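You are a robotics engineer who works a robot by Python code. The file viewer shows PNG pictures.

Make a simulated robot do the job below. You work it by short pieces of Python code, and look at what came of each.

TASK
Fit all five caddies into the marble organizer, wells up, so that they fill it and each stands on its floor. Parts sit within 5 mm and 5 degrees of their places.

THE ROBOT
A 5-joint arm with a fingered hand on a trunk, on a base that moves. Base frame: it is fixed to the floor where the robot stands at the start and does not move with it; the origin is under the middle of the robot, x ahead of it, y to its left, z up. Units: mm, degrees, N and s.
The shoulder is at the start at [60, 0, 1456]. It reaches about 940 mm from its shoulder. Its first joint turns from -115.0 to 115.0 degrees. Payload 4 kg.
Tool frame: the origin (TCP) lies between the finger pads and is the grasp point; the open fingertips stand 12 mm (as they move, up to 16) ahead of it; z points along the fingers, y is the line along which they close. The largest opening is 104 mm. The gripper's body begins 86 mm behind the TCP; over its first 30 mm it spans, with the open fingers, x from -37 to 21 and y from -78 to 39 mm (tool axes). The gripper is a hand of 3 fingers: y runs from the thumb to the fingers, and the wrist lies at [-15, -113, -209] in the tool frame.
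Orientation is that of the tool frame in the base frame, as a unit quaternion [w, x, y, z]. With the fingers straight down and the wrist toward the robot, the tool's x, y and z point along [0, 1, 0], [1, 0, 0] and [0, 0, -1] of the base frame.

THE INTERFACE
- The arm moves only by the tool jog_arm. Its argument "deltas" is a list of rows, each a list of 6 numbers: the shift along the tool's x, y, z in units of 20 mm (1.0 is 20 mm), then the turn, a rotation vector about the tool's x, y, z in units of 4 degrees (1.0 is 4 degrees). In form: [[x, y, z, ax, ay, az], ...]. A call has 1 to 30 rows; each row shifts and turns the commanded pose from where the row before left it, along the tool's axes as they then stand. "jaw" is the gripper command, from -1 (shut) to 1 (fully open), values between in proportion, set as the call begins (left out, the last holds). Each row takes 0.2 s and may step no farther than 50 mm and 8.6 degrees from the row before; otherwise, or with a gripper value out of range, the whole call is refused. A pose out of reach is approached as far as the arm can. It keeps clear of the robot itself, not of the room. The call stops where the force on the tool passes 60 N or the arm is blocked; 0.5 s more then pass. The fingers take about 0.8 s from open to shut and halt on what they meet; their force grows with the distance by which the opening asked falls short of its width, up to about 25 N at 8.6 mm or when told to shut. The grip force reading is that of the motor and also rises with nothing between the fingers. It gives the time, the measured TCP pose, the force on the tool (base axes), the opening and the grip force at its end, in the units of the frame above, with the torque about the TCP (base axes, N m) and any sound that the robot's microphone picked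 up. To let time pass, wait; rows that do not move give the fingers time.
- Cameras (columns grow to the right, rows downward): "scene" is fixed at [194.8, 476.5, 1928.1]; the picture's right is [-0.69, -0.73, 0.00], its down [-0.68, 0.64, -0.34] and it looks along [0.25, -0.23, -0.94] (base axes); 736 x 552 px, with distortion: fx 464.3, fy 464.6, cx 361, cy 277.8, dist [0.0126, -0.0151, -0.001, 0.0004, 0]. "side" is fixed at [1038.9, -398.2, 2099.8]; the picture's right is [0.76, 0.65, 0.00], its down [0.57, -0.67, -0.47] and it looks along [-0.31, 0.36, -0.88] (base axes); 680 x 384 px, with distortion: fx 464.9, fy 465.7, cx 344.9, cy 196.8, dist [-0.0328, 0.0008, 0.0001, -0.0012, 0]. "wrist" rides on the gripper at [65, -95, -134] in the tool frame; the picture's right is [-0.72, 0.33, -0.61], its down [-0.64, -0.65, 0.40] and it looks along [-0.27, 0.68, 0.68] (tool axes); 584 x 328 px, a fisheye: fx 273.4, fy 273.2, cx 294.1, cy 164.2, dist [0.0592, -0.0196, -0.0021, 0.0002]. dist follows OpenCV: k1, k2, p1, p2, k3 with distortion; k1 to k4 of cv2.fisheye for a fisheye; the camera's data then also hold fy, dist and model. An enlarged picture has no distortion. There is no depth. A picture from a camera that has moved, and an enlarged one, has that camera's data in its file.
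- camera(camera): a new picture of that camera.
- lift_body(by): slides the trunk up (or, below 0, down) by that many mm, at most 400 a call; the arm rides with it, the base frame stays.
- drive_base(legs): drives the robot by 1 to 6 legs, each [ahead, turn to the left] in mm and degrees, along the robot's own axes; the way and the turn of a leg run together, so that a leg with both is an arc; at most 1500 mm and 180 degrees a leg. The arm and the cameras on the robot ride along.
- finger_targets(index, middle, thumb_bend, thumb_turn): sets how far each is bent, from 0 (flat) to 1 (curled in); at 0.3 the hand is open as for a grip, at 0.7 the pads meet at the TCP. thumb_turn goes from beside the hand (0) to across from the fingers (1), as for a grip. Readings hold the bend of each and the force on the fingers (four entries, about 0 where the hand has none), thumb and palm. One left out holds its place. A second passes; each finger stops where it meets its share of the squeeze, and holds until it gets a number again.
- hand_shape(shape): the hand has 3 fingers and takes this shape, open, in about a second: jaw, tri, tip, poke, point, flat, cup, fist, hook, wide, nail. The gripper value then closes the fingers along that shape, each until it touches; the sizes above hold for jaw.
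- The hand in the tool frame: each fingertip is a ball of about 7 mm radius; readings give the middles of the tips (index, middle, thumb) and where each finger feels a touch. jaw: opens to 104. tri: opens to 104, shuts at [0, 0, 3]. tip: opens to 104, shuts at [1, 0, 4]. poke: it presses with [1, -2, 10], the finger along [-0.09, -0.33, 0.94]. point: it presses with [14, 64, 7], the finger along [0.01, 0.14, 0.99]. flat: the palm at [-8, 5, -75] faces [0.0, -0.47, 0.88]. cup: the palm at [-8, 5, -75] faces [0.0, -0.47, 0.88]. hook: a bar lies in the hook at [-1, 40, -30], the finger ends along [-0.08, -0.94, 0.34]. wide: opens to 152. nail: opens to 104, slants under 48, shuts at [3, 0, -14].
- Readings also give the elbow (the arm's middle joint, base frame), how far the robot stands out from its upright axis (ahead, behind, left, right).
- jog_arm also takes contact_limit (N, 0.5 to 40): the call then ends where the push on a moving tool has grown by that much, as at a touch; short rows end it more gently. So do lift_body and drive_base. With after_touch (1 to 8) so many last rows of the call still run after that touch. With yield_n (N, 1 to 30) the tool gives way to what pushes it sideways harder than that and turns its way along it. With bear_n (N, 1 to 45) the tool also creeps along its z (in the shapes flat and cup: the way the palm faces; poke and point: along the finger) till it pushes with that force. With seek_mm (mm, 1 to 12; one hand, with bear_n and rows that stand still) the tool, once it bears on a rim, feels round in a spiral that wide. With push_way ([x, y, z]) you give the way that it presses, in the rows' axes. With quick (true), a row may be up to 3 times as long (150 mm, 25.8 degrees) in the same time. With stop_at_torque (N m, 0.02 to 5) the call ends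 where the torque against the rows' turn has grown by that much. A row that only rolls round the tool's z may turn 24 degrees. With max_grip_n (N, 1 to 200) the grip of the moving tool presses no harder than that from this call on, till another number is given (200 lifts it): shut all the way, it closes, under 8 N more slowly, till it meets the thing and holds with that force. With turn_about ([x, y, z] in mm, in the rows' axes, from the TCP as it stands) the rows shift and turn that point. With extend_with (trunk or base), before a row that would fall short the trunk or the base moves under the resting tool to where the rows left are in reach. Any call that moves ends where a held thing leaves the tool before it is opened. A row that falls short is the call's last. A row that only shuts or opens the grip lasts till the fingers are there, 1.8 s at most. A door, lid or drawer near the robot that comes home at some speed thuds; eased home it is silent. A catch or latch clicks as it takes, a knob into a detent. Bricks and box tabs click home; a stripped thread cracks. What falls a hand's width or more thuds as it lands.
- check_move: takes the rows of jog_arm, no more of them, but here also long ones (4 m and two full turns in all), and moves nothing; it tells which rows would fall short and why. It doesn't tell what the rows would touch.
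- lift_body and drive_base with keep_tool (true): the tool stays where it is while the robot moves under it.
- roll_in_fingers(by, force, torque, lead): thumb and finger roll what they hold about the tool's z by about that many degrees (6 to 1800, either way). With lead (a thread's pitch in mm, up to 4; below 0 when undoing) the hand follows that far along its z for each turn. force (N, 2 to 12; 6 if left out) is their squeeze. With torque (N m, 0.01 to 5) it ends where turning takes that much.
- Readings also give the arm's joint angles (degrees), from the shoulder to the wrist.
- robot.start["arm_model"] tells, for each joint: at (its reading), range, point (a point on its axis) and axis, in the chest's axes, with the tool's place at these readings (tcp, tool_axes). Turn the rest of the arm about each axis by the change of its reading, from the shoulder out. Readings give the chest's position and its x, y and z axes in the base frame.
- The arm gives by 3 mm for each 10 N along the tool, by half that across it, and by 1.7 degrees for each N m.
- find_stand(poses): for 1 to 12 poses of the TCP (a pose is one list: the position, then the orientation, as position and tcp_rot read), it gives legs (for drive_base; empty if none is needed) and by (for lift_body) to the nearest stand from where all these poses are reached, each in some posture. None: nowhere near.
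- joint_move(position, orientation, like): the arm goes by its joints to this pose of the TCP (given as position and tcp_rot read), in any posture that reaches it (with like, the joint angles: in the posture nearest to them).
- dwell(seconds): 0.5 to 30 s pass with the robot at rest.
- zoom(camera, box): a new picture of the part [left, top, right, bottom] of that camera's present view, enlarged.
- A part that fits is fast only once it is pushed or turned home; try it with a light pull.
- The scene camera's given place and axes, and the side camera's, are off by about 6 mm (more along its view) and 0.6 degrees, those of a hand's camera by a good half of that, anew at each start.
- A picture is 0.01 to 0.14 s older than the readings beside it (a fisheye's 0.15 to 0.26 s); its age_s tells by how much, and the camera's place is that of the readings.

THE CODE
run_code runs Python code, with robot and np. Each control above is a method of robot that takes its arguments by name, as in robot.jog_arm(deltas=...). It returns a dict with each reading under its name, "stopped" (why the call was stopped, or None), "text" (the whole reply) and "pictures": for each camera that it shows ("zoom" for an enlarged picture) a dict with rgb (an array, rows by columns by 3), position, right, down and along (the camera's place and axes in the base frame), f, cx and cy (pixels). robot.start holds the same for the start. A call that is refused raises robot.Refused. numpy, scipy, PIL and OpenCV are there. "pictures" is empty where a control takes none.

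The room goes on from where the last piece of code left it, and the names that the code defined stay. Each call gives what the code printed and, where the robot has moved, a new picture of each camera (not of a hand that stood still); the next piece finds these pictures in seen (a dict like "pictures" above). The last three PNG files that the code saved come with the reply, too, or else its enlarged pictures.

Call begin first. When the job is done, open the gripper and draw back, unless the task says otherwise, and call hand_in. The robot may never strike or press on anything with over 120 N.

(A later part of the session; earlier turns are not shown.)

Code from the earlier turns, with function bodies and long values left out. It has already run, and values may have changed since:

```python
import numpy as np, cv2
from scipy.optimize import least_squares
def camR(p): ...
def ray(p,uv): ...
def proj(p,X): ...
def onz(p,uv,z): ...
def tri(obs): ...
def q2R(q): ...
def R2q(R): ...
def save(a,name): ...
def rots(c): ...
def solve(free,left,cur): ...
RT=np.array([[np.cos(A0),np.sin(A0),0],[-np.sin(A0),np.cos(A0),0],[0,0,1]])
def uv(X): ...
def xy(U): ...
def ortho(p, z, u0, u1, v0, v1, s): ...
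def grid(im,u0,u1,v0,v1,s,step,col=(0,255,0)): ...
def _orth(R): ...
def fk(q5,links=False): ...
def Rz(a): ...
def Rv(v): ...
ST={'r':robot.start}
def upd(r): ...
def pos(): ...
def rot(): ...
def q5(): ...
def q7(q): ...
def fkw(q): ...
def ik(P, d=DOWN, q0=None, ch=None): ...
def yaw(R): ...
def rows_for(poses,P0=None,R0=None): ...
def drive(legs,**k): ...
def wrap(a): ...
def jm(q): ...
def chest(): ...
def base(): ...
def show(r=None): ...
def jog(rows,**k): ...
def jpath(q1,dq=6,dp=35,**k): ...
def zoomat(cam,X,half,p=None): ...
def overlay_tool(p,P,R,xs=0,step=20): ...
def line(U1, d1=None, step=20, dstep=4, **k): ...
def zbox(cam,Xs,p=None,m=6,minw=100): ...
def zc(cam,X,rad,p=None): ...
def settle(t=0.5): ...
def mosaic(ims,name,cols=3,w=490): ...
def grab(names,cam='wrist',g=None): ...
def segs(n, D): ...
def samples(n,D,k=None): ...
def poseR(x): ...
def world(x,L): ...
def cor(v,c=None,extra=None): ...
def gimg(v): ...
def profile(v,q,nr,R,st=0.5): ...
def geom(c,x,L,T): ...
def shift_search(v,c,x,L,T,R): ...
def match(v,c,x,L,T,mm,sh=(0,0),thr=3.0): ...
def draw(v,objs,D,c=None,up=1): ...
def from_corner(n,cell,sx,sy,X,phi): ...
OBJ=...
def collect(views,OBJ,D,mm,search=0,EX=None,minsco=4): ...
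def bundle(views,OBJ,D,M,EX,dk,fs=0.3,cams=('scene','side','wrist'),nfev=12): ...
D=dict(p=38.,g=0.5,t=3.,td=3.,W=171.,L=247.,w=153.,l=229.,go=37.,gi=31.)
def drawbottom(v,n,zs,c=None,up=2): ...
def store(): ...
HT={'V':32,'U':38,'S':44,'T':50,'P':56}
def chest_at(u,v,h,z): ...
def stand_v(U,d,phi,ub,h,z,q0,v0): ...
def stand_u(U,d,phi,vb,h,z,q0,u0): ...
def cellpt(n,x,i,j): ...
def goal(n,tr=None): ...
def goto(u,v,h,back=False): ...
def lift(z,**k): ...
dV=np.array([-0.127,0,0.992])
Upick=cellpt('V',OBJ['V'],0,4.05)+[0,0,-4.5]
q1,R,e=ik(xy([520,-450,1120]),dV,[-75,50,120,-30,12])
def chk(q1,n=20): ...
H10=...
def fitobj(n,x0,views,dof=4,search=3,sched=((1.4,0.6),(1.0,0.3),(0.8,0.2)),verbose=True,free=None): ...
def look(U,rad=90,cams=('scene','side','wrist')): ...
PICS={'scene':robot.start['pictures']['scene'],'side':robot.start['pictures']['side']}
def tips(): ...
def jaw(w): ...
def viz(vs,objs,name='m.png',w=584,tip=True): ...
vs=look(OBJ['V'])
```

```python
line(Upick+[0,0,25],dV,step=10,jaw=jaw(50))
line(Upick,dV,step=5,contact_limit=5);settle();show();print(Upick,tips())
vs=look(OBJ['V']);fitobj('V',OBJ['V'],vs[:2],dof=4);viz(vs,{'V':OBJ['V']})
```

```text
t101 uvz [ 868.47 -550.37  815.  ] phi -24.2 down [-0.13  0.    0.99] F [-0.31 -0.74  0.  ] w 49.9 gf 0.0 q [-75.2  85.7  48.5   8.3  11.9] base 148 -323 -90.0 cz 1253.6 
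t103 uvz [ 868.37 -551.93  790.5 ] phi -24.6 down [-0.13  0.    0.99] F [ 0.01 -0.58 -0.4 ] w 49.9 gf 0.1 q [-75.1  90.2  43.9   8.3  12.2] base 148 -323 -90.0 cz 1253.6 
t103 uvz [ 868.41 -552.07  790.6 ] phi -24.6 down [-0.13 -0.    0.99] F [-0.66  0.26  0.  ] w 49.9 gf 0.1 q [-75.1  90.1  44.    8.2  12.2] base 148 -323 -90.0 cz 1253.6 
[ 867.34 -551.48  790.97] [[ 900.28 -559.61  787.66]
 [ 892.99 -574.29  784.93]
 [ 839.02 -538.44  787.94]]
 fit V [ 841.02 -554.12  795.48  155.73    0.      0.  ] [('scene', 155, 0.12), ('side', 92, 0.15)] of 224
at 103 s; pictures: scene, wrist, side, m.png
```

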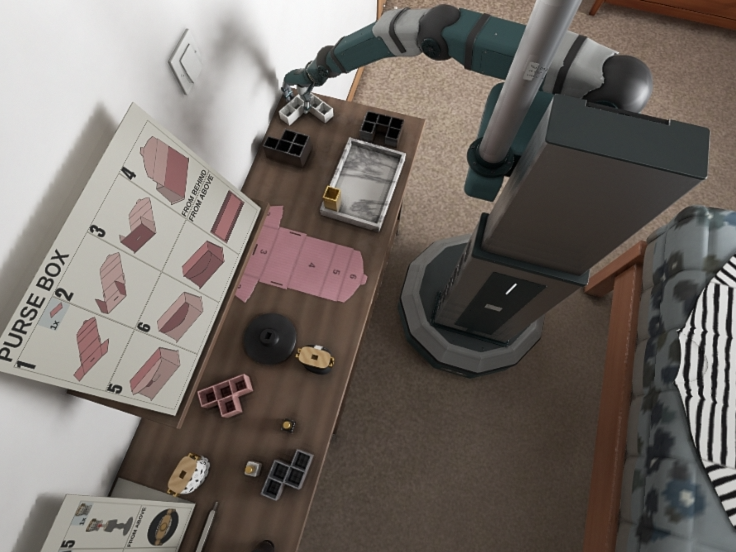

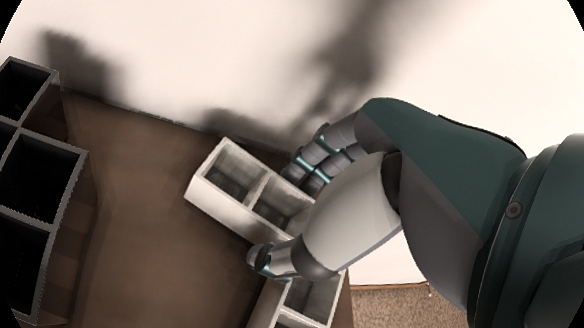

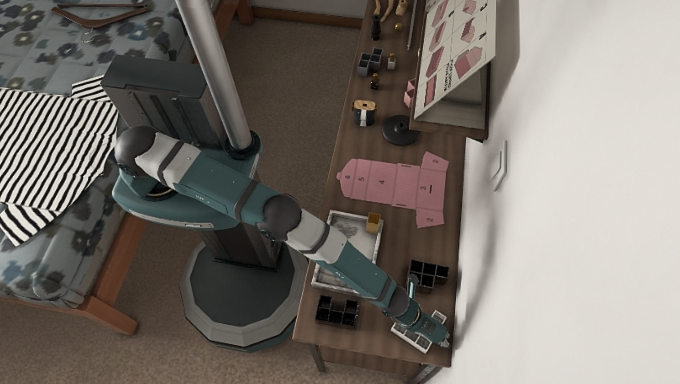

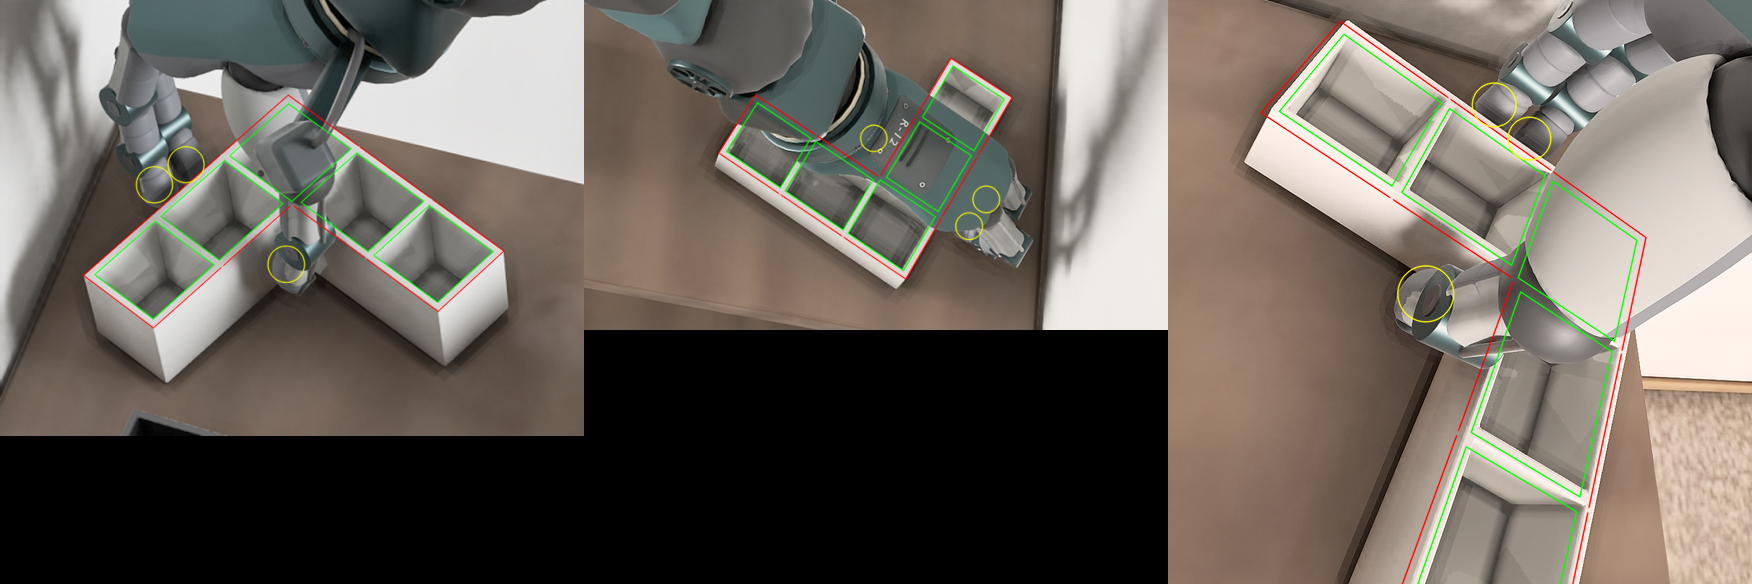

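```python
CLOSE=[(vs[2],{'V':OBJ['V'].copy()})]
H11='''
def rel(x):
    R,t=poseR(x);return rot().T@R,rot().T@(t-pos())
def unrel(G,P=None,Rt=None):
    P=pos() if P is None else P;Rt=rot() if Rt is None else Rt
    R=RT@Rt@G[0];t=uv(P+Rt@G[1]);z=R[:,2];ax=np.cross([0,0,1],z);s=np.linalg.norm(ax)
    tv=ax/max(s,1e-9)*np.degrees(np.arctan2(s,z[2]));Ry=Rv(tv).T@R
    return np.r_[t,np.degrees(np.arctan2(Ry[1,0],Ry[0,0])),tv[:2]]
Z6=[[0.0]*6]
def fing():
    r=ST['r'];print('  ff',r['finger forces'],'tips',r['fingertips'],'tq',r['torque'],{k:r[k] for k in r if 'sound' in k or 'touch' in k})
'''
open('h.py','a').write(H11);exec(H11)
r=jog(Z6*3,jaw=-1,max_grip_n=15);fing();print(r['text'])
G=rel(OBJ['V'])
vs=look(OBJ['V']);x=fitobj('V',OBJ['V'],vs[:2],dof=6);G=rel(x)
line(uv(pos())+[0,0,25],step=8);settle();show();fing()
x0=unrel(G);print(x0);vs=look(x0);x=fitobj('V',x0,vs[:2],dof=6);viz(vs,{'V':x})
```

```text
t105 uvz [ 868.46 -551.98  790.4 ] phi -24.6 down [-0.13 -0.    0.99] F [ 0.33 -0.42  0.  ] w 32.2 gf 15.0 q [-75.1  90.1  44.    8.2  12.2] base 148 -323 -90.0 cz 1253.6 
  ff [9.0, 4.5, 0.0, 0.0, 13.6, 0.0] tips [[6.0, 21.6, 3.9], [-11.0, 23.2, 3.7], [1.0, -23.6, 2.4]] tq [-0.01, -0.03, -0.04] {'touch': [[6.3, 18.2, 4.1], [-10.9, 17.8, 3.7], [-0.4, -19.5, 3.2]]}
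time: 104.7
position: [1028.1, -43.8, 790.4]
tcp_rot: [-0.047, 0.672, 0.738, 0.044]
contact_force: [0.5, -0.2, 0.0]
mean force: [0.15, 0.02, -0.06]
torque: [-0.01, -0.03, -0.04]
grip_width: 32.2
grasp_force: 15.0
shape: jaw
bend: [0.58, 0.58, 0.58, 1.0]
finger forces: [9.0, 4.5, 0.0, 0.0, 13.6, 0.0]
fingertips: [[6.0, 21.6, 3.9], [-11.0, 23.2, 3.7], [1.0, -23.6, 2.4]]
touch: [[6.3, 18.2, 4.1], [-10.9, 17.8, 3.7], [-0.4, -19.5, 3.2]]
joint angles: [-75.1, 90.1, 0.0, 44.0, 0.0, 8.2, 12.2]
elbow: [644.8, -170.4, 1216.7]
joints allow a turn about the tool's z of: [0.0, 0.0]
trunk travel left (down, up): [-764.0, 226.0]
robot x, y, heading: [289.7, -209.0, -60.0]
stands out: [286.0, 286.0, 773.0, 326.0]
chest position: [289.7, -205.2, 1253.6]
chest axes: [[0.4994, -0.8664, 0.0], [0.8664, 0.4994, -0.0004], [0.0003, 0.0002, 1.0]]
 fit V [ 839.64 -553.38  795.49  155.14   -0.06    0.13] [('scene', 149, 0.14), ('side', 88, 0.12)] of 224
t106 uvz [ 867.33 -551.33  816.5 ] phi -24.7 down [-0.13 -0.    0.99] F [ 0.48 -0.16 -1.3 ] w 32.0 gf 14.7 q [-75.1  85.3  49.4   7.5  12.1] base 148 -323 -90.0 cz 1253.6 
t106 uvz [ 867.52 -551.21  816.2 ] phi -24.6 down [-0.13 -0.    0.99] F [-0.04 -0.67 -0.3 ] w 32.0 gf 15.3 q [-75.1  85.3  49.3   7.6  12.2] base 148 -323 -90.0 cz 1253.6 
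  ff [9.2, 4.7, 0.1, 0.0, 13.8, 0.1] tips [[6.0, 21.6, 3.9], [-11.0, 23.2, 3.7], [1.0, -23.6, 2.4]] tq [0.01, 0.0, 0.0] {'touch': [[6.5, 18.3, 4.0], [-11.2, 18.3, 4.5], [0.0, -19.0, 3.5]]}
[ 838.7  -552.61  821.29  155.14   -0.06    0.13]
 fit V [ 839.52 -554.17  821.29  155.46    0.4     0.06] [('scene', 143, 0.24), ('side', 90, 0.14)] of 224
at 106 s; pictures: scene, wrist, side, m.png
```

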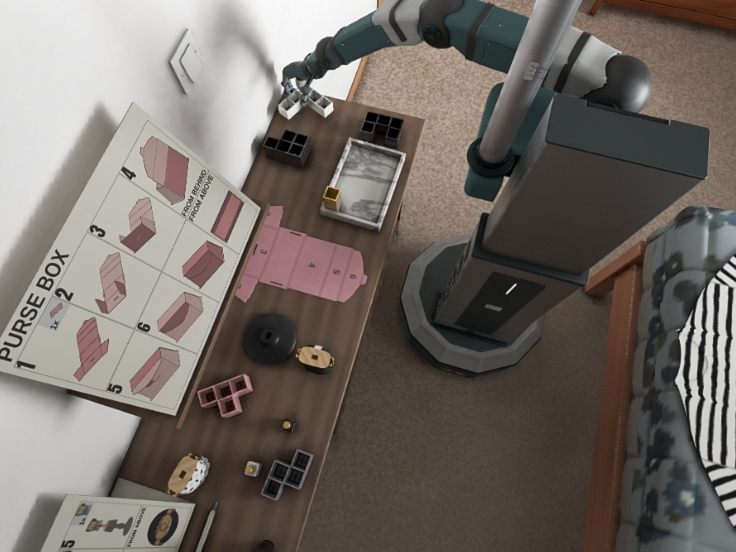

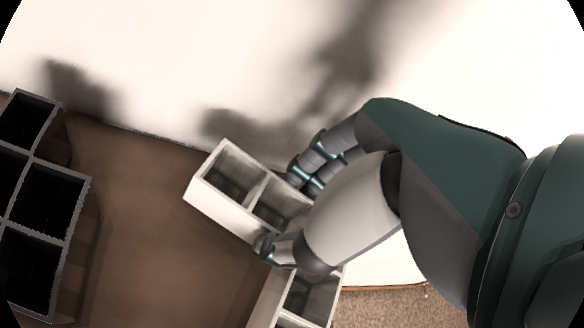

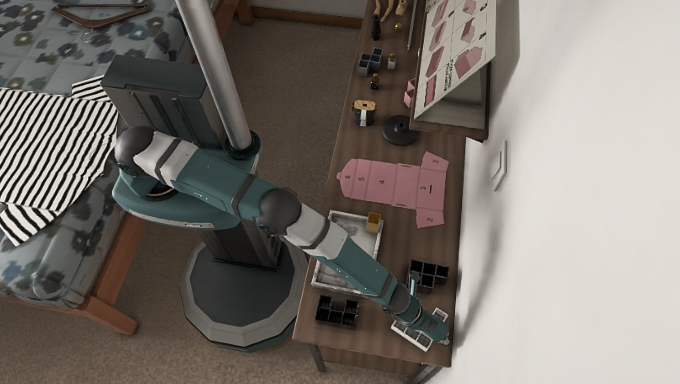

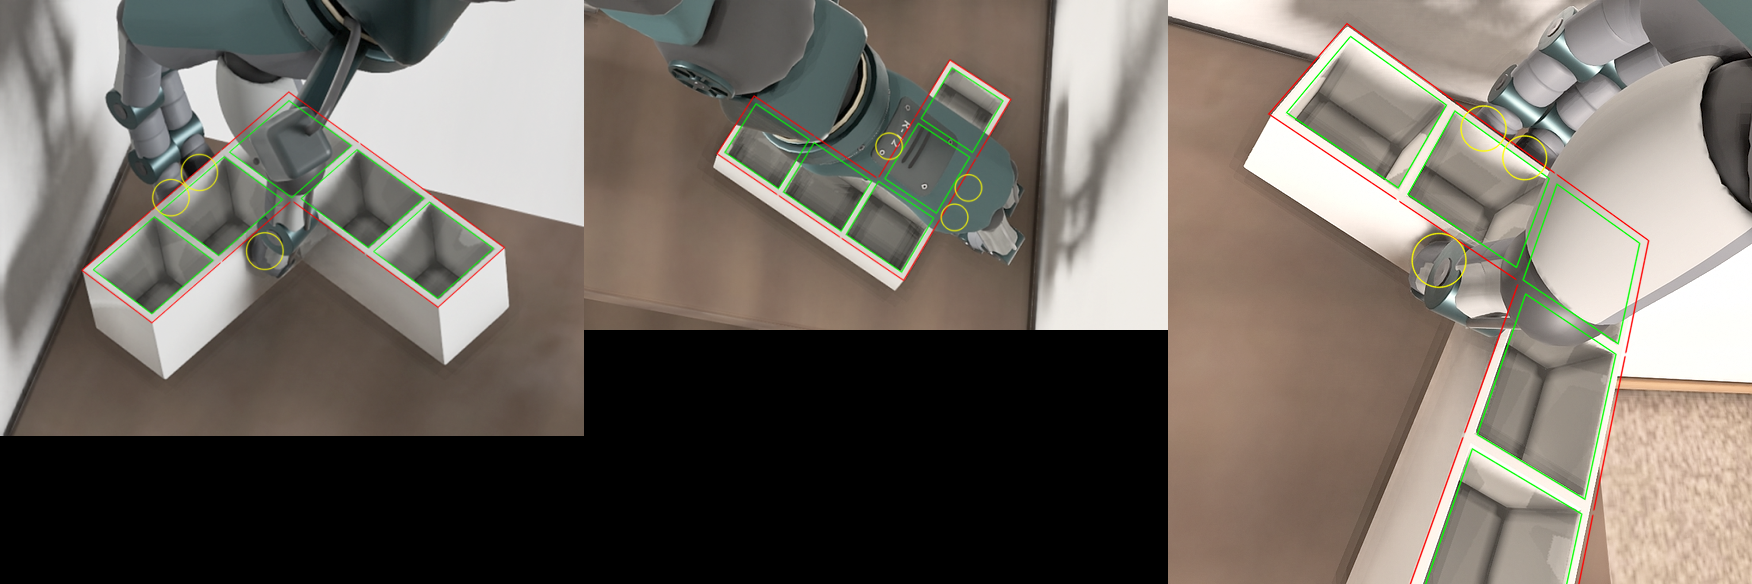

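```python
src=open('h.py').read()
src=src.replace("xx=x.copy();xx[free]=y;W=world(xx,L)","xx=x.copy();xx[free]+=y;W=world(xx,L)").replace("[(y-x[free])*0.05]","[y*0.05]").replace("s=least_squares(res,x[free],loss='cauchy',f_scale=fs);rr=res(s.x,True);x[free]=s.x","s=least_squares(res,np.zeros(len(free)),loss='cauchy',f_scale=fs);rr=res(s.x,True);x[free]+=s.x").replace("sched=((1.4,0.6),(1.0,0.3),(0.8,0.2))","sched=((1.4,0.8),(1.4,0.5),(1.0,0.3),(0.8,0.2))")
open('h.py','w').write(src)
i=src.index('def fitobj');j=src.index('def look');exec(src[i:j])
x=fitobj('V',x0,vs[:2],dof=6);G=rel(x)
line([850,-545,900],step=15);line([700,-450,960],dV)
drive([[-56,0]])
qB,R,e=ik(xy([560,-296,910]),dV,[-98,60,90,65,-168]);print(qB,e,yaw(R))
def corners(n,x):
    L=np.array([a for a,b,k in segs(n,D) if k==0]);return uv(world(x,np.r_[np.c_[L,np.zeros(len(L))],np.c_[L,np.full(len(L),-HT[n])]]))
for t in np.linspace(0,1,9):
    P,R=fkw(q5()+(qB-q5())*t);xx=unrel(G,P,R);c=corners('V',xx);print(uv(P),xx[3:],c.min(0),c.max(0))
chk(qB,30);
```

```text
fit V [ 839.52 -554.16  821.28  155.46    0.45    0.08] [('scene', 142, 0.25), ('side', 90, 0.14)] of 224
t108 uvz [ 850.68 -545.18  899.3 ] phi -24.5 down [-0.13 -0.    0.99] F [ 0.57 -0.21 -2.  ] w 31.8 gf 15.4 q [-75.3  69.5  67.1   5.6  12.3] base 148 -323 -90.0 cz 1253.6 
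t110 uvz [ 700.47 -448.76  961.1 ] phi -18.7 down [-0.13  0.    0.99] F [-0.67  0.04 -0.9 ] w 31.8 gf 15.0 q [-80.9  43.2 112.9 -13.5  12.1] base 149 -323 -90.0 cz 1253.6 
t112 uvz [ 699.11 -393.7   961.7 ] phi -18.8 down [-0.13  0.    0.99] F [-0.23 -0.79 -2.1 ] w 31.8 gf 14.7 q [-81.   43.1 112.9 -13.4  12.1] base 148 -269 -90.1 cz 1253.2 
[ -97.72   59.12   88.55   69.94 -167.99] 2.3306457596323013e-12 178.03379910514866
[ 699.83 -394.83  960.52] [161.34   0.52   0.47] [ 590.9  -452.99  933.08] [ 734.38 -333.81  966.5 ]
[ 673.07 -384.89  935.3 ] [-177.57  -12.19    9.3 ] [ 575.28 -447.21  894.77] [ 693.93 -327.3   967.71]
[ 648.25 -378.44  919.51] [-153.93  -24.62   11.96] [ 569.07 -470.63  873.16] [ 690.02 -322.21  974.51]
[ 627.95 -373.09  910.91] [-127.89  -34.11    8.51] [ 566.4  -478.5   866.54] [ 683.29 -328.43  978.53]
[ 612.66 -366.2   906.78] [-100.35  -37.89    1.02] [ 552.21 -465.34  869.78] [ 670.44 -341.43  974.25]
[ 600.93 -355.61  904.88] [-72.79 -34.67  -6.66] [ 540.87 -440.22  869.57] [ 682.27 -324.19  962.95]
[ 590.04 -340.15  904.22] [-46.7  -25.55 -10.59] [ 535.48 -401.49  863.8 ] [ 698.04 -291.22  947.28]
[ 577.07 -319.87  905.31] [-22.99 -13.19  -8.54] [ 537.85 -385.12  867.12] [ 690.11 -262.32  928.89]
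[ 560. -296.  910.] [-1.86 -0.28 -0.34] [ 541.08 -354.16  882.7 ] [ 657.88 -239.87  915.56]
every row is in reach
fingertips at the last pose, as now bent (base frame): [[615.0, 9.0, 907.0], [607.0, 23.0, 905.0], [653.0, 36.0, 907.0]]
at 112 s; pictures: scene, wrist, side
```

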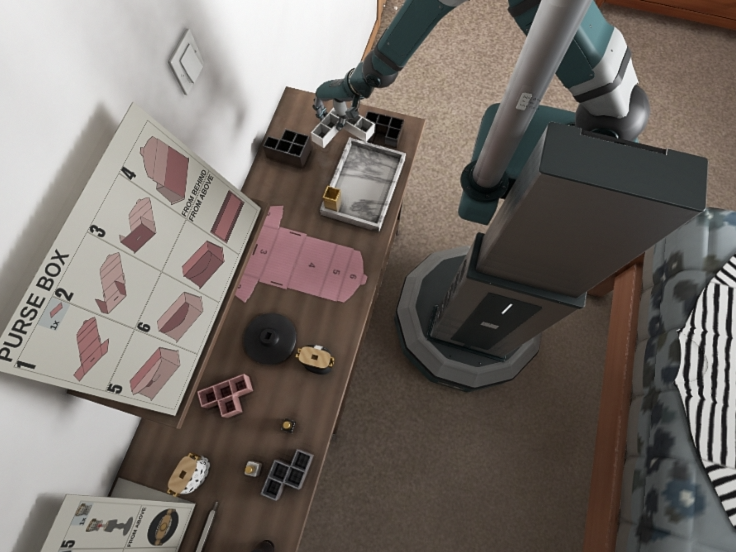

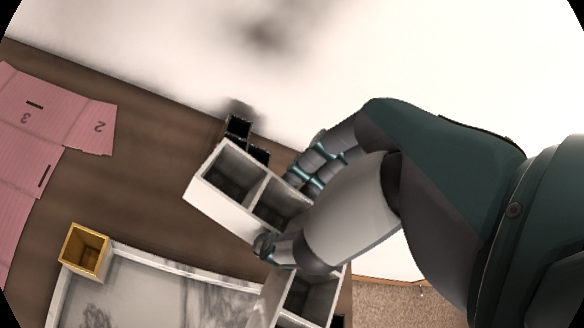

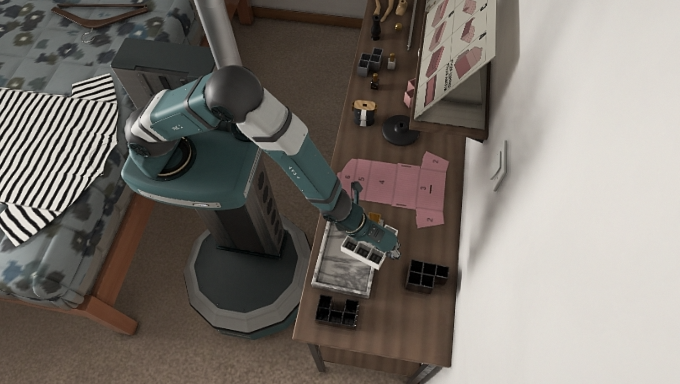

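```python
qB,R,e=ik(xy([555,-300,925]),dV,[-98,60,90,65,-168])
jpath(qB,dq=6);fing()
line([552,-300,860],dV,step=12);settle();show()
x0=unrel(G);print(x0);vs=look(x0);x=fitobj('V',x0,vs[:2],dof=6,search=5);viz(vs,{'V':x,'tray':OBJ['tray']});print(goal('V'))
```

```text
t120 uvz [ 554.25 -298.41  924.2 ] phi 177.6 down [-0.13  0.    0.99] F [ 0.06  0.31 -0.4 ] w 31.0 gf 15.0 q [ -97.3   56.6   90.8   70.2 -167.9] base 148 -268 -90.1 cz 1253.2 
  ff [9.0, 5.3, 0.0, 0.0, 14.3, 0.0] tips [[6.0, 21.6, 3.9], [-11.0, 23.2, 3.7], [1.0, -23.6, 2.4]] tq [-0.03, -0.01, 0.0] {'touch': [[6.3, 18.1, 4.5], [-11.1, 17.9, 4.0], [-0.2, -19.3, 2.7]]}
t122 uvz [ 552.91 -299.94  863.7 ] phi 177.4 down [-0.12  0.01  0.99] F [-1.66 -0.08  2.2 ] w 31.5 gf 15.2 q [ -97.1   64.7   87.2   65.3 -168.1] base 148 -269 -90.1 cz 1253.0 
t122 uvz [ 552.55 -299.96  863.6 ] phi 177.5 down [-0.12  0.01  0.99] F [-1.76 -0.25  2.8 ] w 33.2 gf 14.9 q [ -97.1   64.6   87.4   65.1 -168.1] base 148 -269 -90.1 cz 1253.0 
[ 577.31 -286.7   869.02   -2.41   -0.09   -0.89]
 fit V [ 577.32 -289.84  868.4     0.13    0.42    3.74] [('scene', 35, 0.28), ('side', 56, 0.23)] of 224
[ 569.12 -282.48  807.5    -1.79]
at 122 s; pictures: scene, wrist, side, m.png
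```

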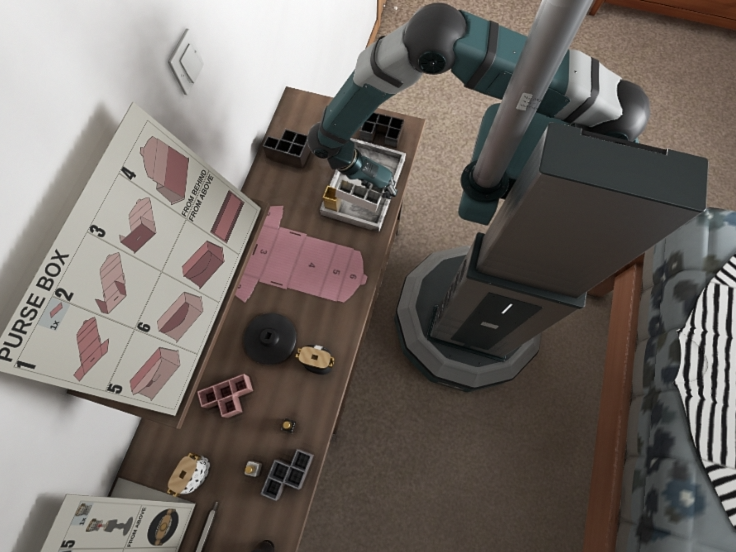

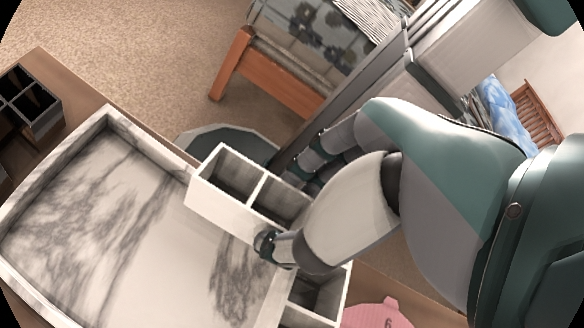

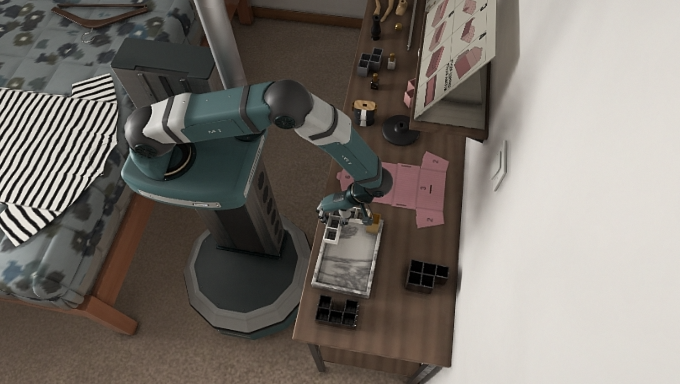

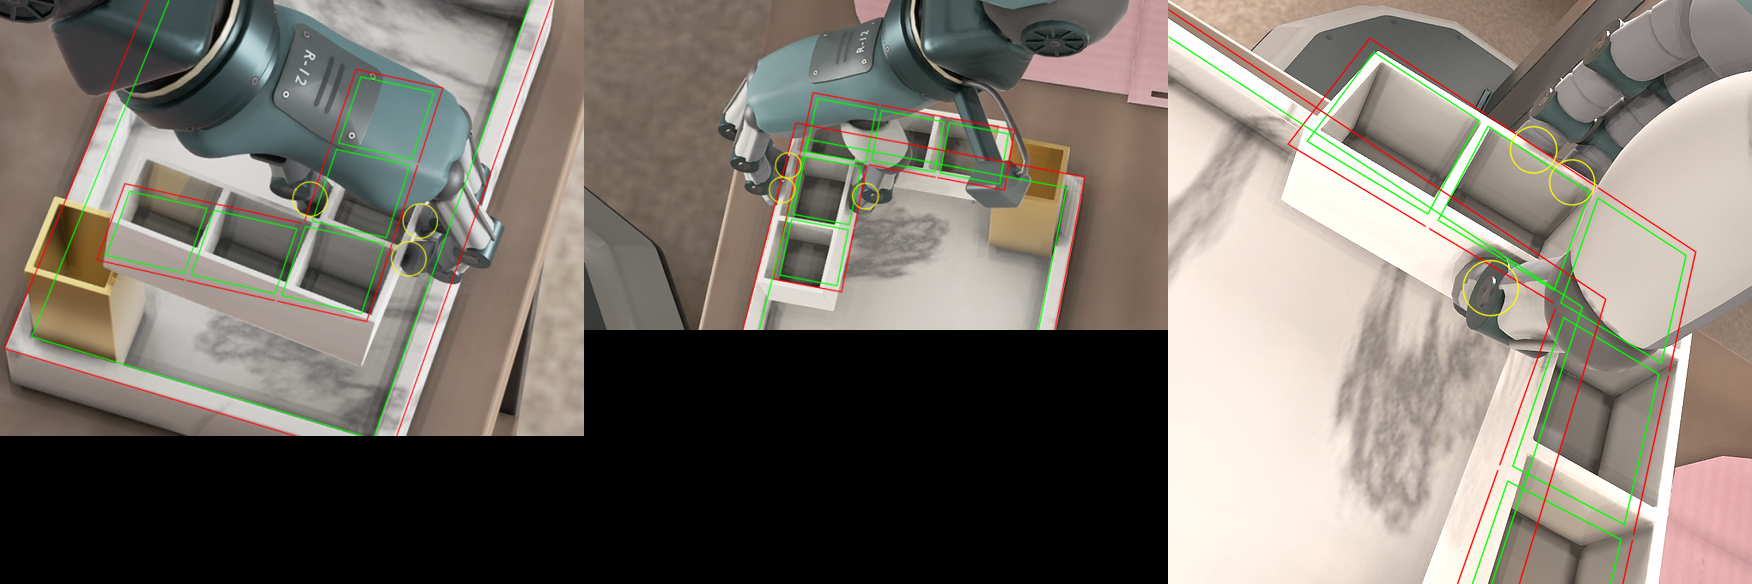

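```python
line([545,-305,885],step=8);settle();show();fing()
x0=unrel(G);print(x0);vs=look(x0)
best=[]
for ty in (0,-3,-6):
    xx=x0.copy();xx[5]+=ty;xx[2]+=-ty*0.4
    best.append(fitobj('V',xx,vs[:2],dof=6,search=4))
vt=look(OBJ['tray'],140,cams=('scene','side'));fitobj('tray',OBJ['tray'],vt,free=[0,1,3]);fitobj('G',OBJ['G'],vt,free=[0,1,3])
viz(vs,{'V':best[1]})
```

```text
t123 uvz [ 543.38 -304.83  883.5 ] phi 177.5 down [-0.12 -0.    0.99] F [-0.81  0.   -1.  ] w 32.6 gf 14.9 q [ -96.5   61.2   90.7   65.7 -168.8] base 149 -269 -90.1 cz 1252.9 
t124 uvz [ 543.71 -304.67  883.4 ] phi 177.5 down [-0.12 -0.    0.99] F [ 0.58  0.01 -1.4 ] w 32.6 gf 14.9 q [ -96.5   61.2   90.6   65.8 -168.8] base 149 -269 -90.1 cz 1253.0 
  ff [8.7, 5.2, 0.0, 0.0, 14.0, 0.0] tips [[6.5, 20.8, 2.6], [-10.2, 21.5, 4.0], [-0.3, -24.6, 2.7]] tq [-0.03, -0.01, 0.0] {'touch': [[5.7, 16.4, 2.7], [-11.1, 18.6, 3.3], [0.0, -19.9, 2.3]]}
[ 568.52 -291.43  888.65   -2.38    0.25   -0.31]
 fit V [ 566.43 -293.54  888.83   -1.84   -0.47    0.01] [('scene', 147, 0.11), ('side', 131, 0.07)] of 224
 fit V [ 566.44 -293.54  888.84   -1.83   -0.47    0.01] [('scene', 146, 0.11), ('side', 131, 0.07)] of 224
 fit V [ 566.44 -293.05  888.57   -2.28   -0.17   -2.46] [('scene', 69, 0.29), ('side', 116, 0.11)] of 224
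 fit tray [ 601.12 -355.77  790.96   -1.87    0.      0.  ] [('scene', 134, 0.2), ('side', 85, 0.4)] of 288
 fit G [ 661.12 -262.38  846.43   -1.7     0.      0.  ] [('scene', 48, 0.03), ('side', 34, 0.12)] of 56
at 124 s; pictures: scene, wrist, side, m.png
```

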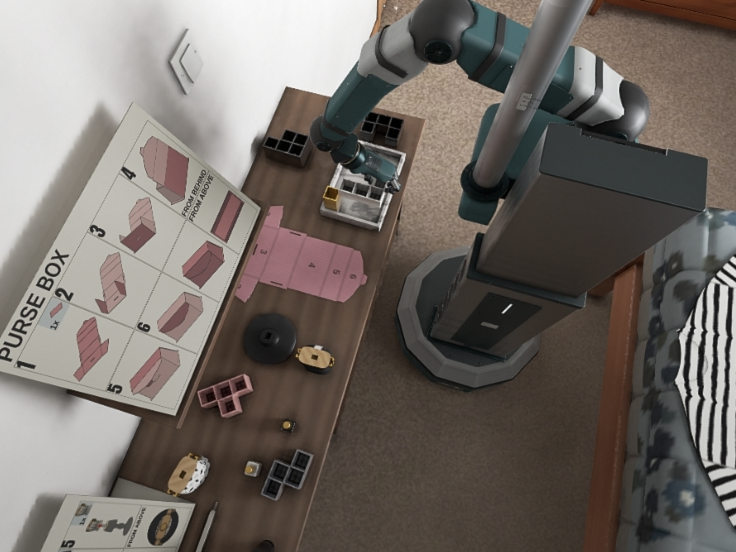

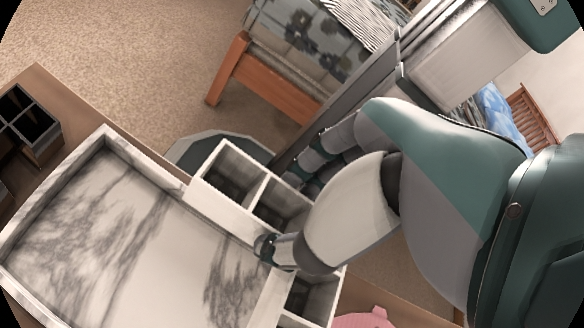

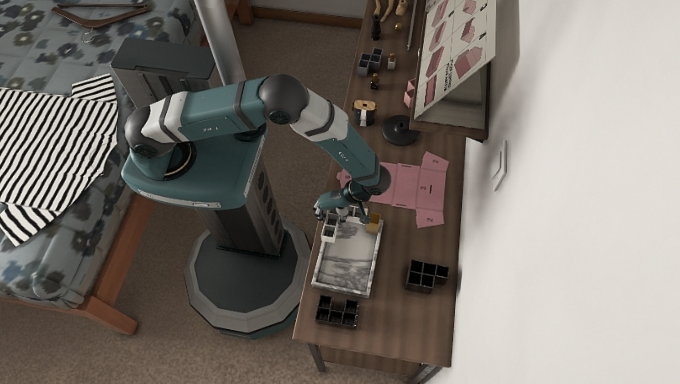

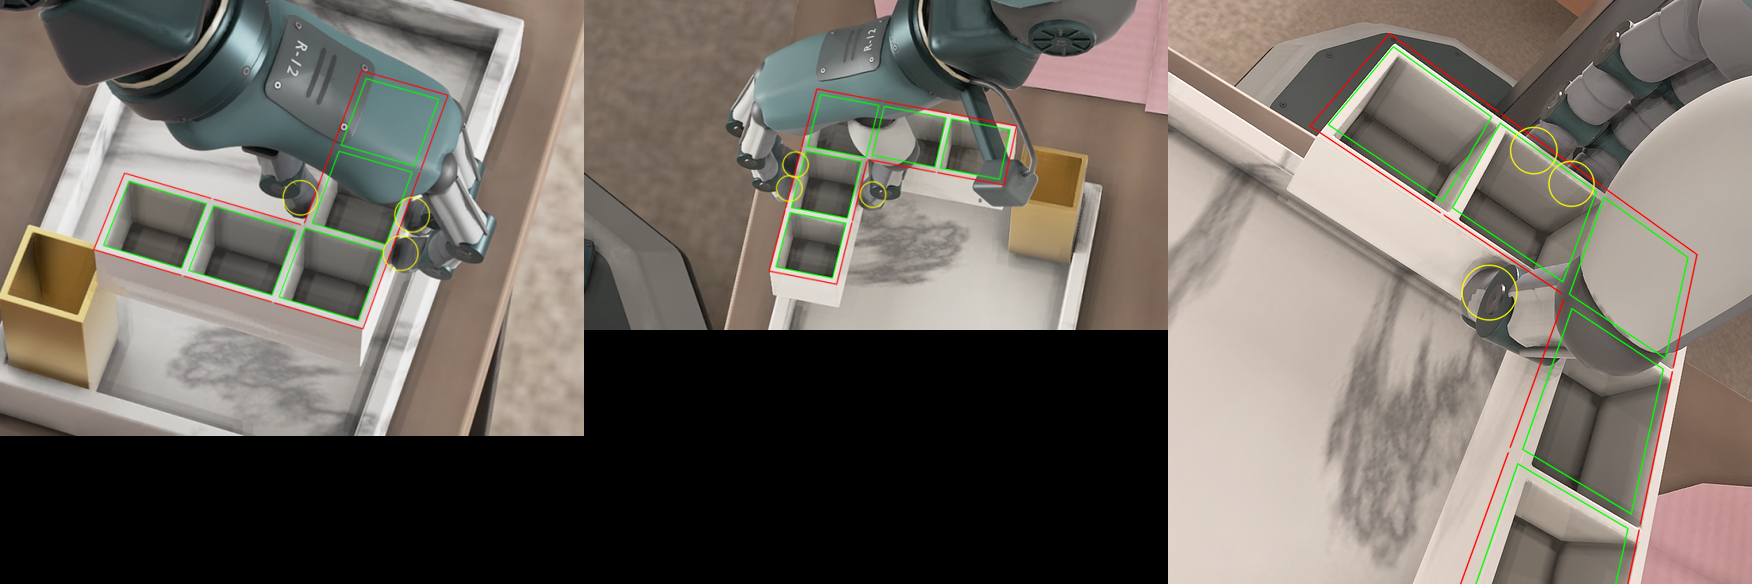

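```python
H12='''
HELD={}
def meas(search=3,cams=('scene','side'),rad=85,verbose=True):
    n=HELD['n'];x0=unrel(HELD['G']);vs=look(x0,rad,cams);HELD['vs']=vs
    x=fitobj(n,x0,[v for v in vs if v['cam']!='wrist'],dof=6,search=search,verbose=verbose);HELD['G']=rel(x);HELD['x']=x
    if verbose: print('   off goal',offg(n,x))
    return x
def offg(n,x):
    g=goal(n);return np.r_[Rz(g[3]).T@(np.array(x[:3])-g[:3]),wrap(x[3]-g[3]),x[4:]]
def gpt(n,du,dv,dz):
    g=goal(n);return g[:3]+Rz(g[3])@[du,dv,dz]
def plan(U,ch=None,tilt=(0,0)):
    G=HELD['G'];P=xy(U)-rot()@G[1];q=q5();R=rot()
    for k in range(4):
        dn=(R@G[0]).T@(RT.T@Rv([tilt[0],tilt[1],0]).T@RT)@np.array([0,0,-1.]) if any(tilt) else np.array([0,0,-1.])
        d=G[0]@dn
        q,R,e=ik(P,d,q,ch);P=xy(U)-R@G[1]
    return uv(P),d,unrel(G,P,R),e
def moveobj(U,step=8,tilt=(0,0),**k):
    P,d,x,e=plan(U,tilt=tilt);return line(P,d,step=step,**k)
def need_ahead(U,phi):
    c,C=chest();f=lambda s:wrap(plan(U,(c+C[:,0]*s,C))[2][3]-phi)
    s=0
    for k in range(3):
        a=f(s);s-=a/(f(s+1)-a)
    return s
'''
open('h.py','a').write(H12);exec(H12)
HELD.update(n='V',G=rel(best[0]))
s=need_ahead(gpt('V',0,0,0),-1.8);print(s)
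drive([[s,0]])
moveobj(gpt('V',-4,-5,78));settle();meas()
```

```text
-15.951438787665358
t125 uvz [ 543.95 -289.45  882.3 ] phi 177.5 down [-0.12 -0.    0.99] F [-0.3  -0.52 -1.3 ] w 32.6 gf 15.3 q [ -96.4   61.3   90.5   65.8 -168.8] base 146 -253 -90.1 cz 1254.1 
t125 uvz [ 541.84 -297.71  879.7 ] phi 176.9 down [-0.11 -0.01  0.99] F [ 0.59  0.82 -1.  ] w 32.6 gf 14.5 q [ -95.2   61.5   90.9   65.4 -169.7] base 148 -252 -90.1 cz 1252.4 
 fit V [ 564.41 -286.59  886.1    -2.36   -0.05    0.2 ] [('scene', 144, 0.11), ('side', 134, 0.04)] of 224
   off goal [-4.58 -4.26 78.6  -0.57 -0.05  0.2 ]
at 126 s; pictures: scene, wrist, side, 164_zoom.png, 165_zoom.png
```

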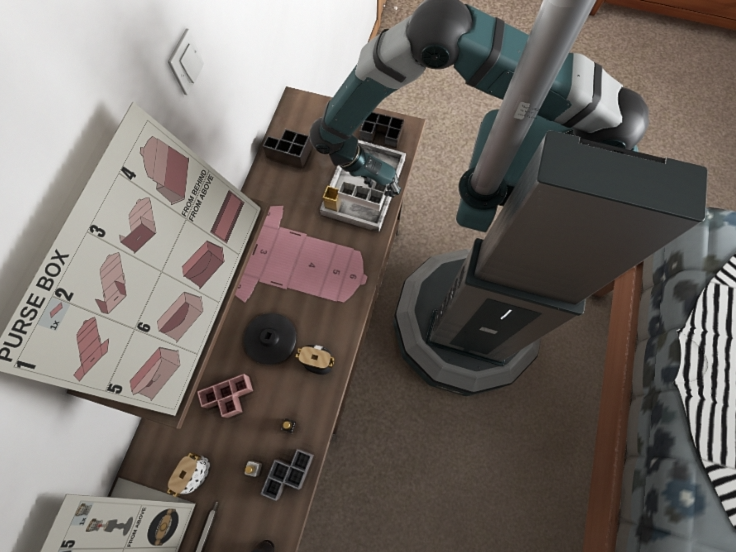

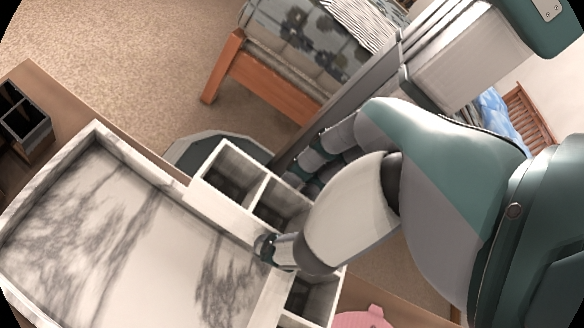

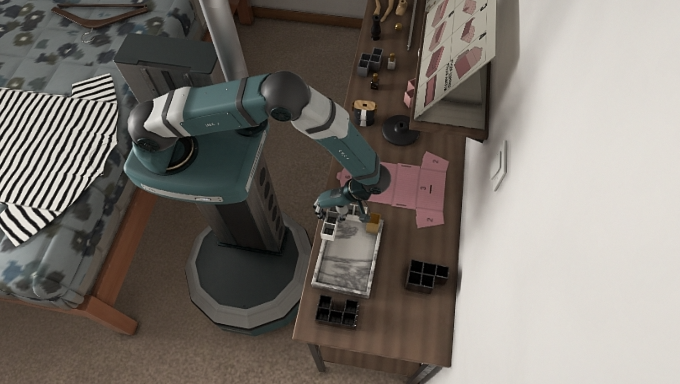

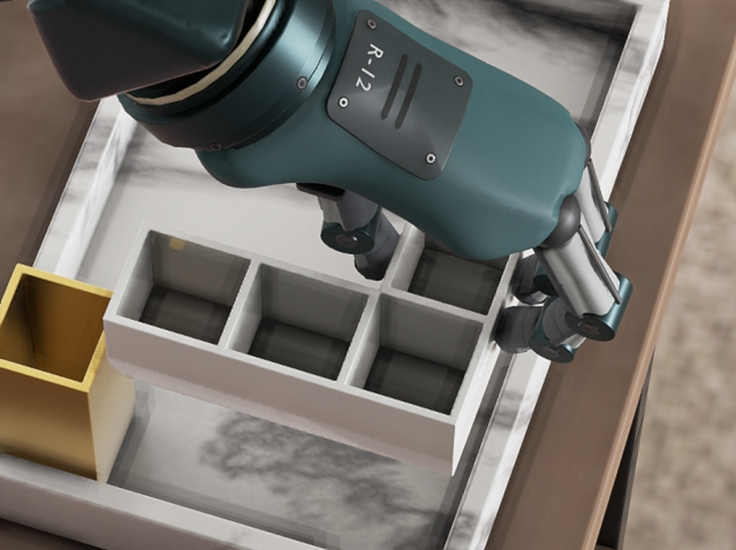

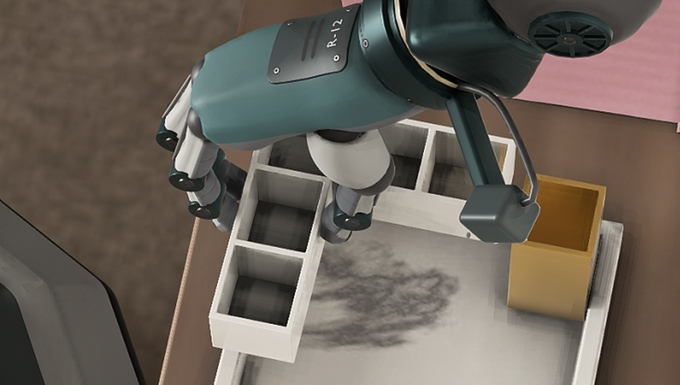

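```python
moveobj(gpt('V',-3.5,-3,21),step=5,contact_limit=3);settle();meas()
moveobj(gpt('V',0,-2,19));settle();meas()
```

```text
t129 uvz [ 543.49 -298.66  822.9 ] phi 176.9 down [-0.11 -0.    0.99] F [-0.04  0.14 -1.1 ] w 32.4 gf 15.1 q [ -95.    69.7   85.5   62.2 -169.9] base 148 -252 -90.1 cz 1252.4 
 fit V [ 566.18 -287.58  828.81   -2.65   -0.04   -0.14] [('scene', 125, 0.14), ('side', 115, 0.11)] of 224
   off goal [-2.79 -5.2  21.31 -0.86 -0.04 -0.14]
t130 uvz [ 547.73 -294.3   820.4 ] phi 177.3 down [-0.11 -0.    0.99] F [ 0.16 -0.32 -1.1 ] w 32.4 gf 15.0 q [ -95.5   70.4   84.4   62.6 -169.9] base 148 -252 -90.1 cz 1252.4 
 fit V [ 568.71 -284.25  826.12   -2.13   -0.07   -0.11] [('scene', 131, 0.13), ('side', 132, 0.09)] of 224
   off goal [-0.36 -1.79 18.62 -0.34 -0.07 -0.11]
at 131 s; pictures: scene, wrist, side, 170_zoom.png, 173_zoom.png, 174_zoom.png
```

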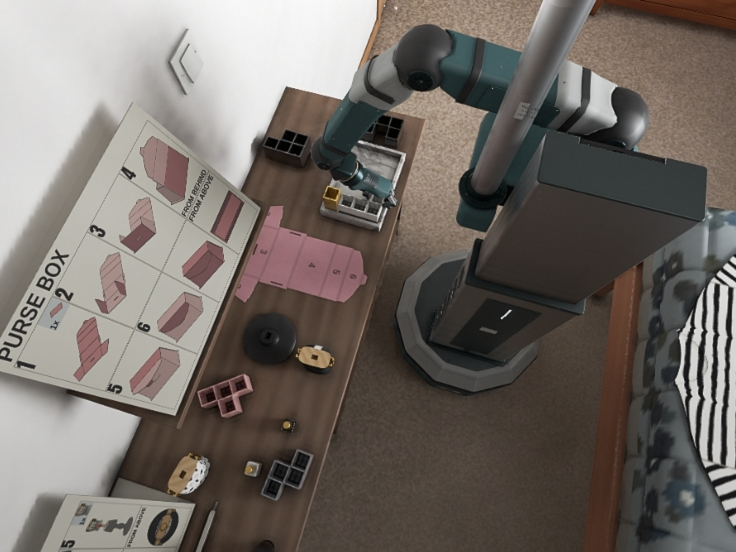

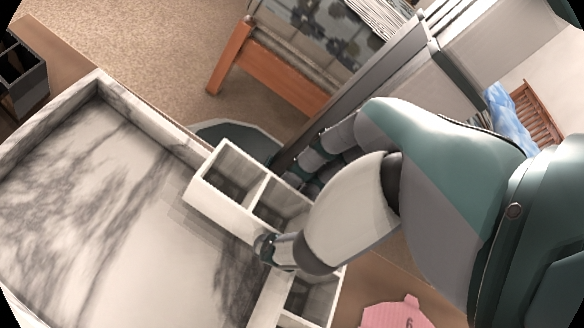

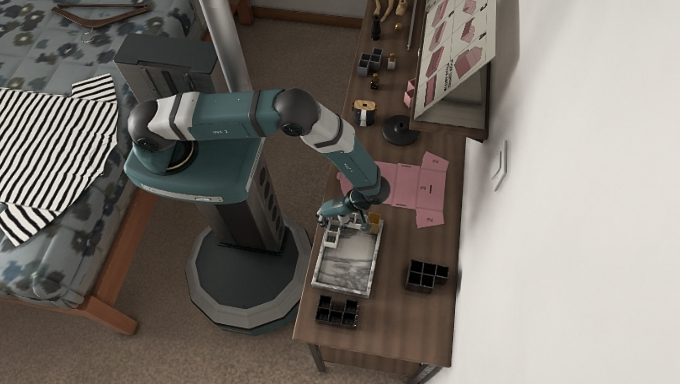

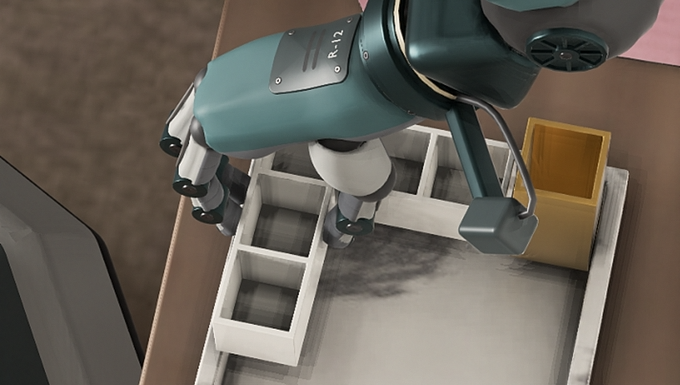

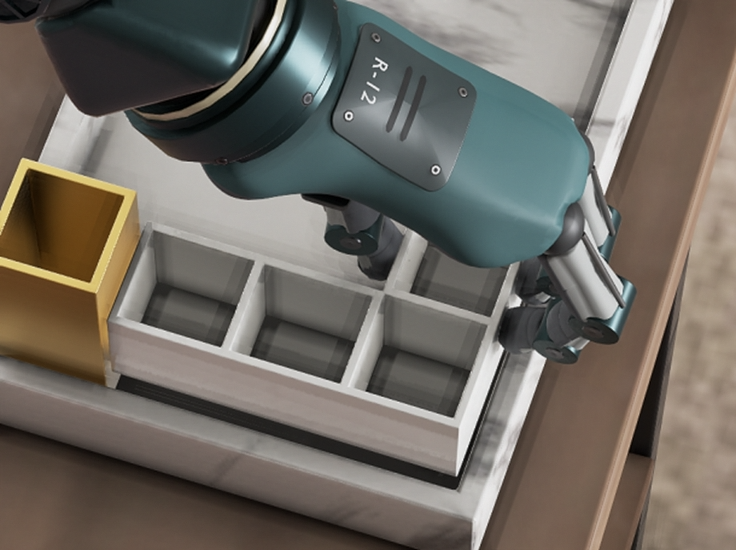

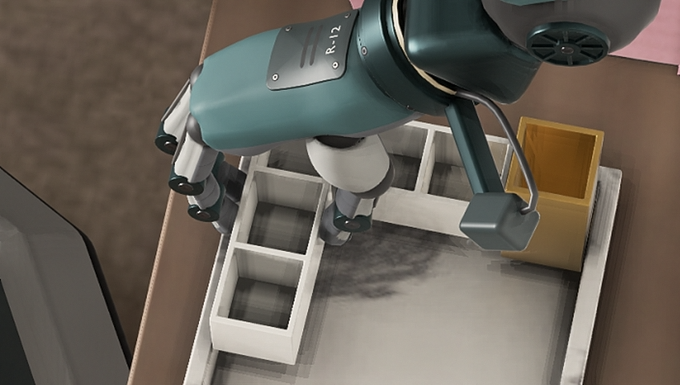

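```python
moveobj(gpt('V',0.4,-1.2,9),step=2.5,contact_limit=3);settle();meas();fing()
```

```text
t132 uvz [ 547.08 -294.03  810.8 ] phi 177.8 down [-0.1  -0.    0.99] F [ 0.47  0.42 -0.8 ] w 32.4 gf 14.2 q [ -95.6   72.    83.    62.7 -170.3] base 148 -252 -90.1 cz 1252.4 
 fit V [ 569.52 -283.38  816.67   -2.59   -0.43    0.1 ] [('scene', 131, 0.14), ('side', 120, 0.08)] of 224
   off goal [ 0.42 -0.89  9.17 -0.81 -0.43  0.1 ]
  ff [9.1, 5.1, 0.1, 0.1, 13.3, 0.0] tips [[6.5, 20.8, 2.6], [-10.2, 21.5, 4.0], [0.8, -24.9, 3.0]] tq [0.0, 0.0, 0.02] {'touch': [[6.1, 16.8, 3.0], [-11.1, 17.4, 4.6], [1.8, -20.4, 2.5]]}
at 133 s; pictures: scene, wrist, side, 178_zoom.png, 179_zoom.png
```

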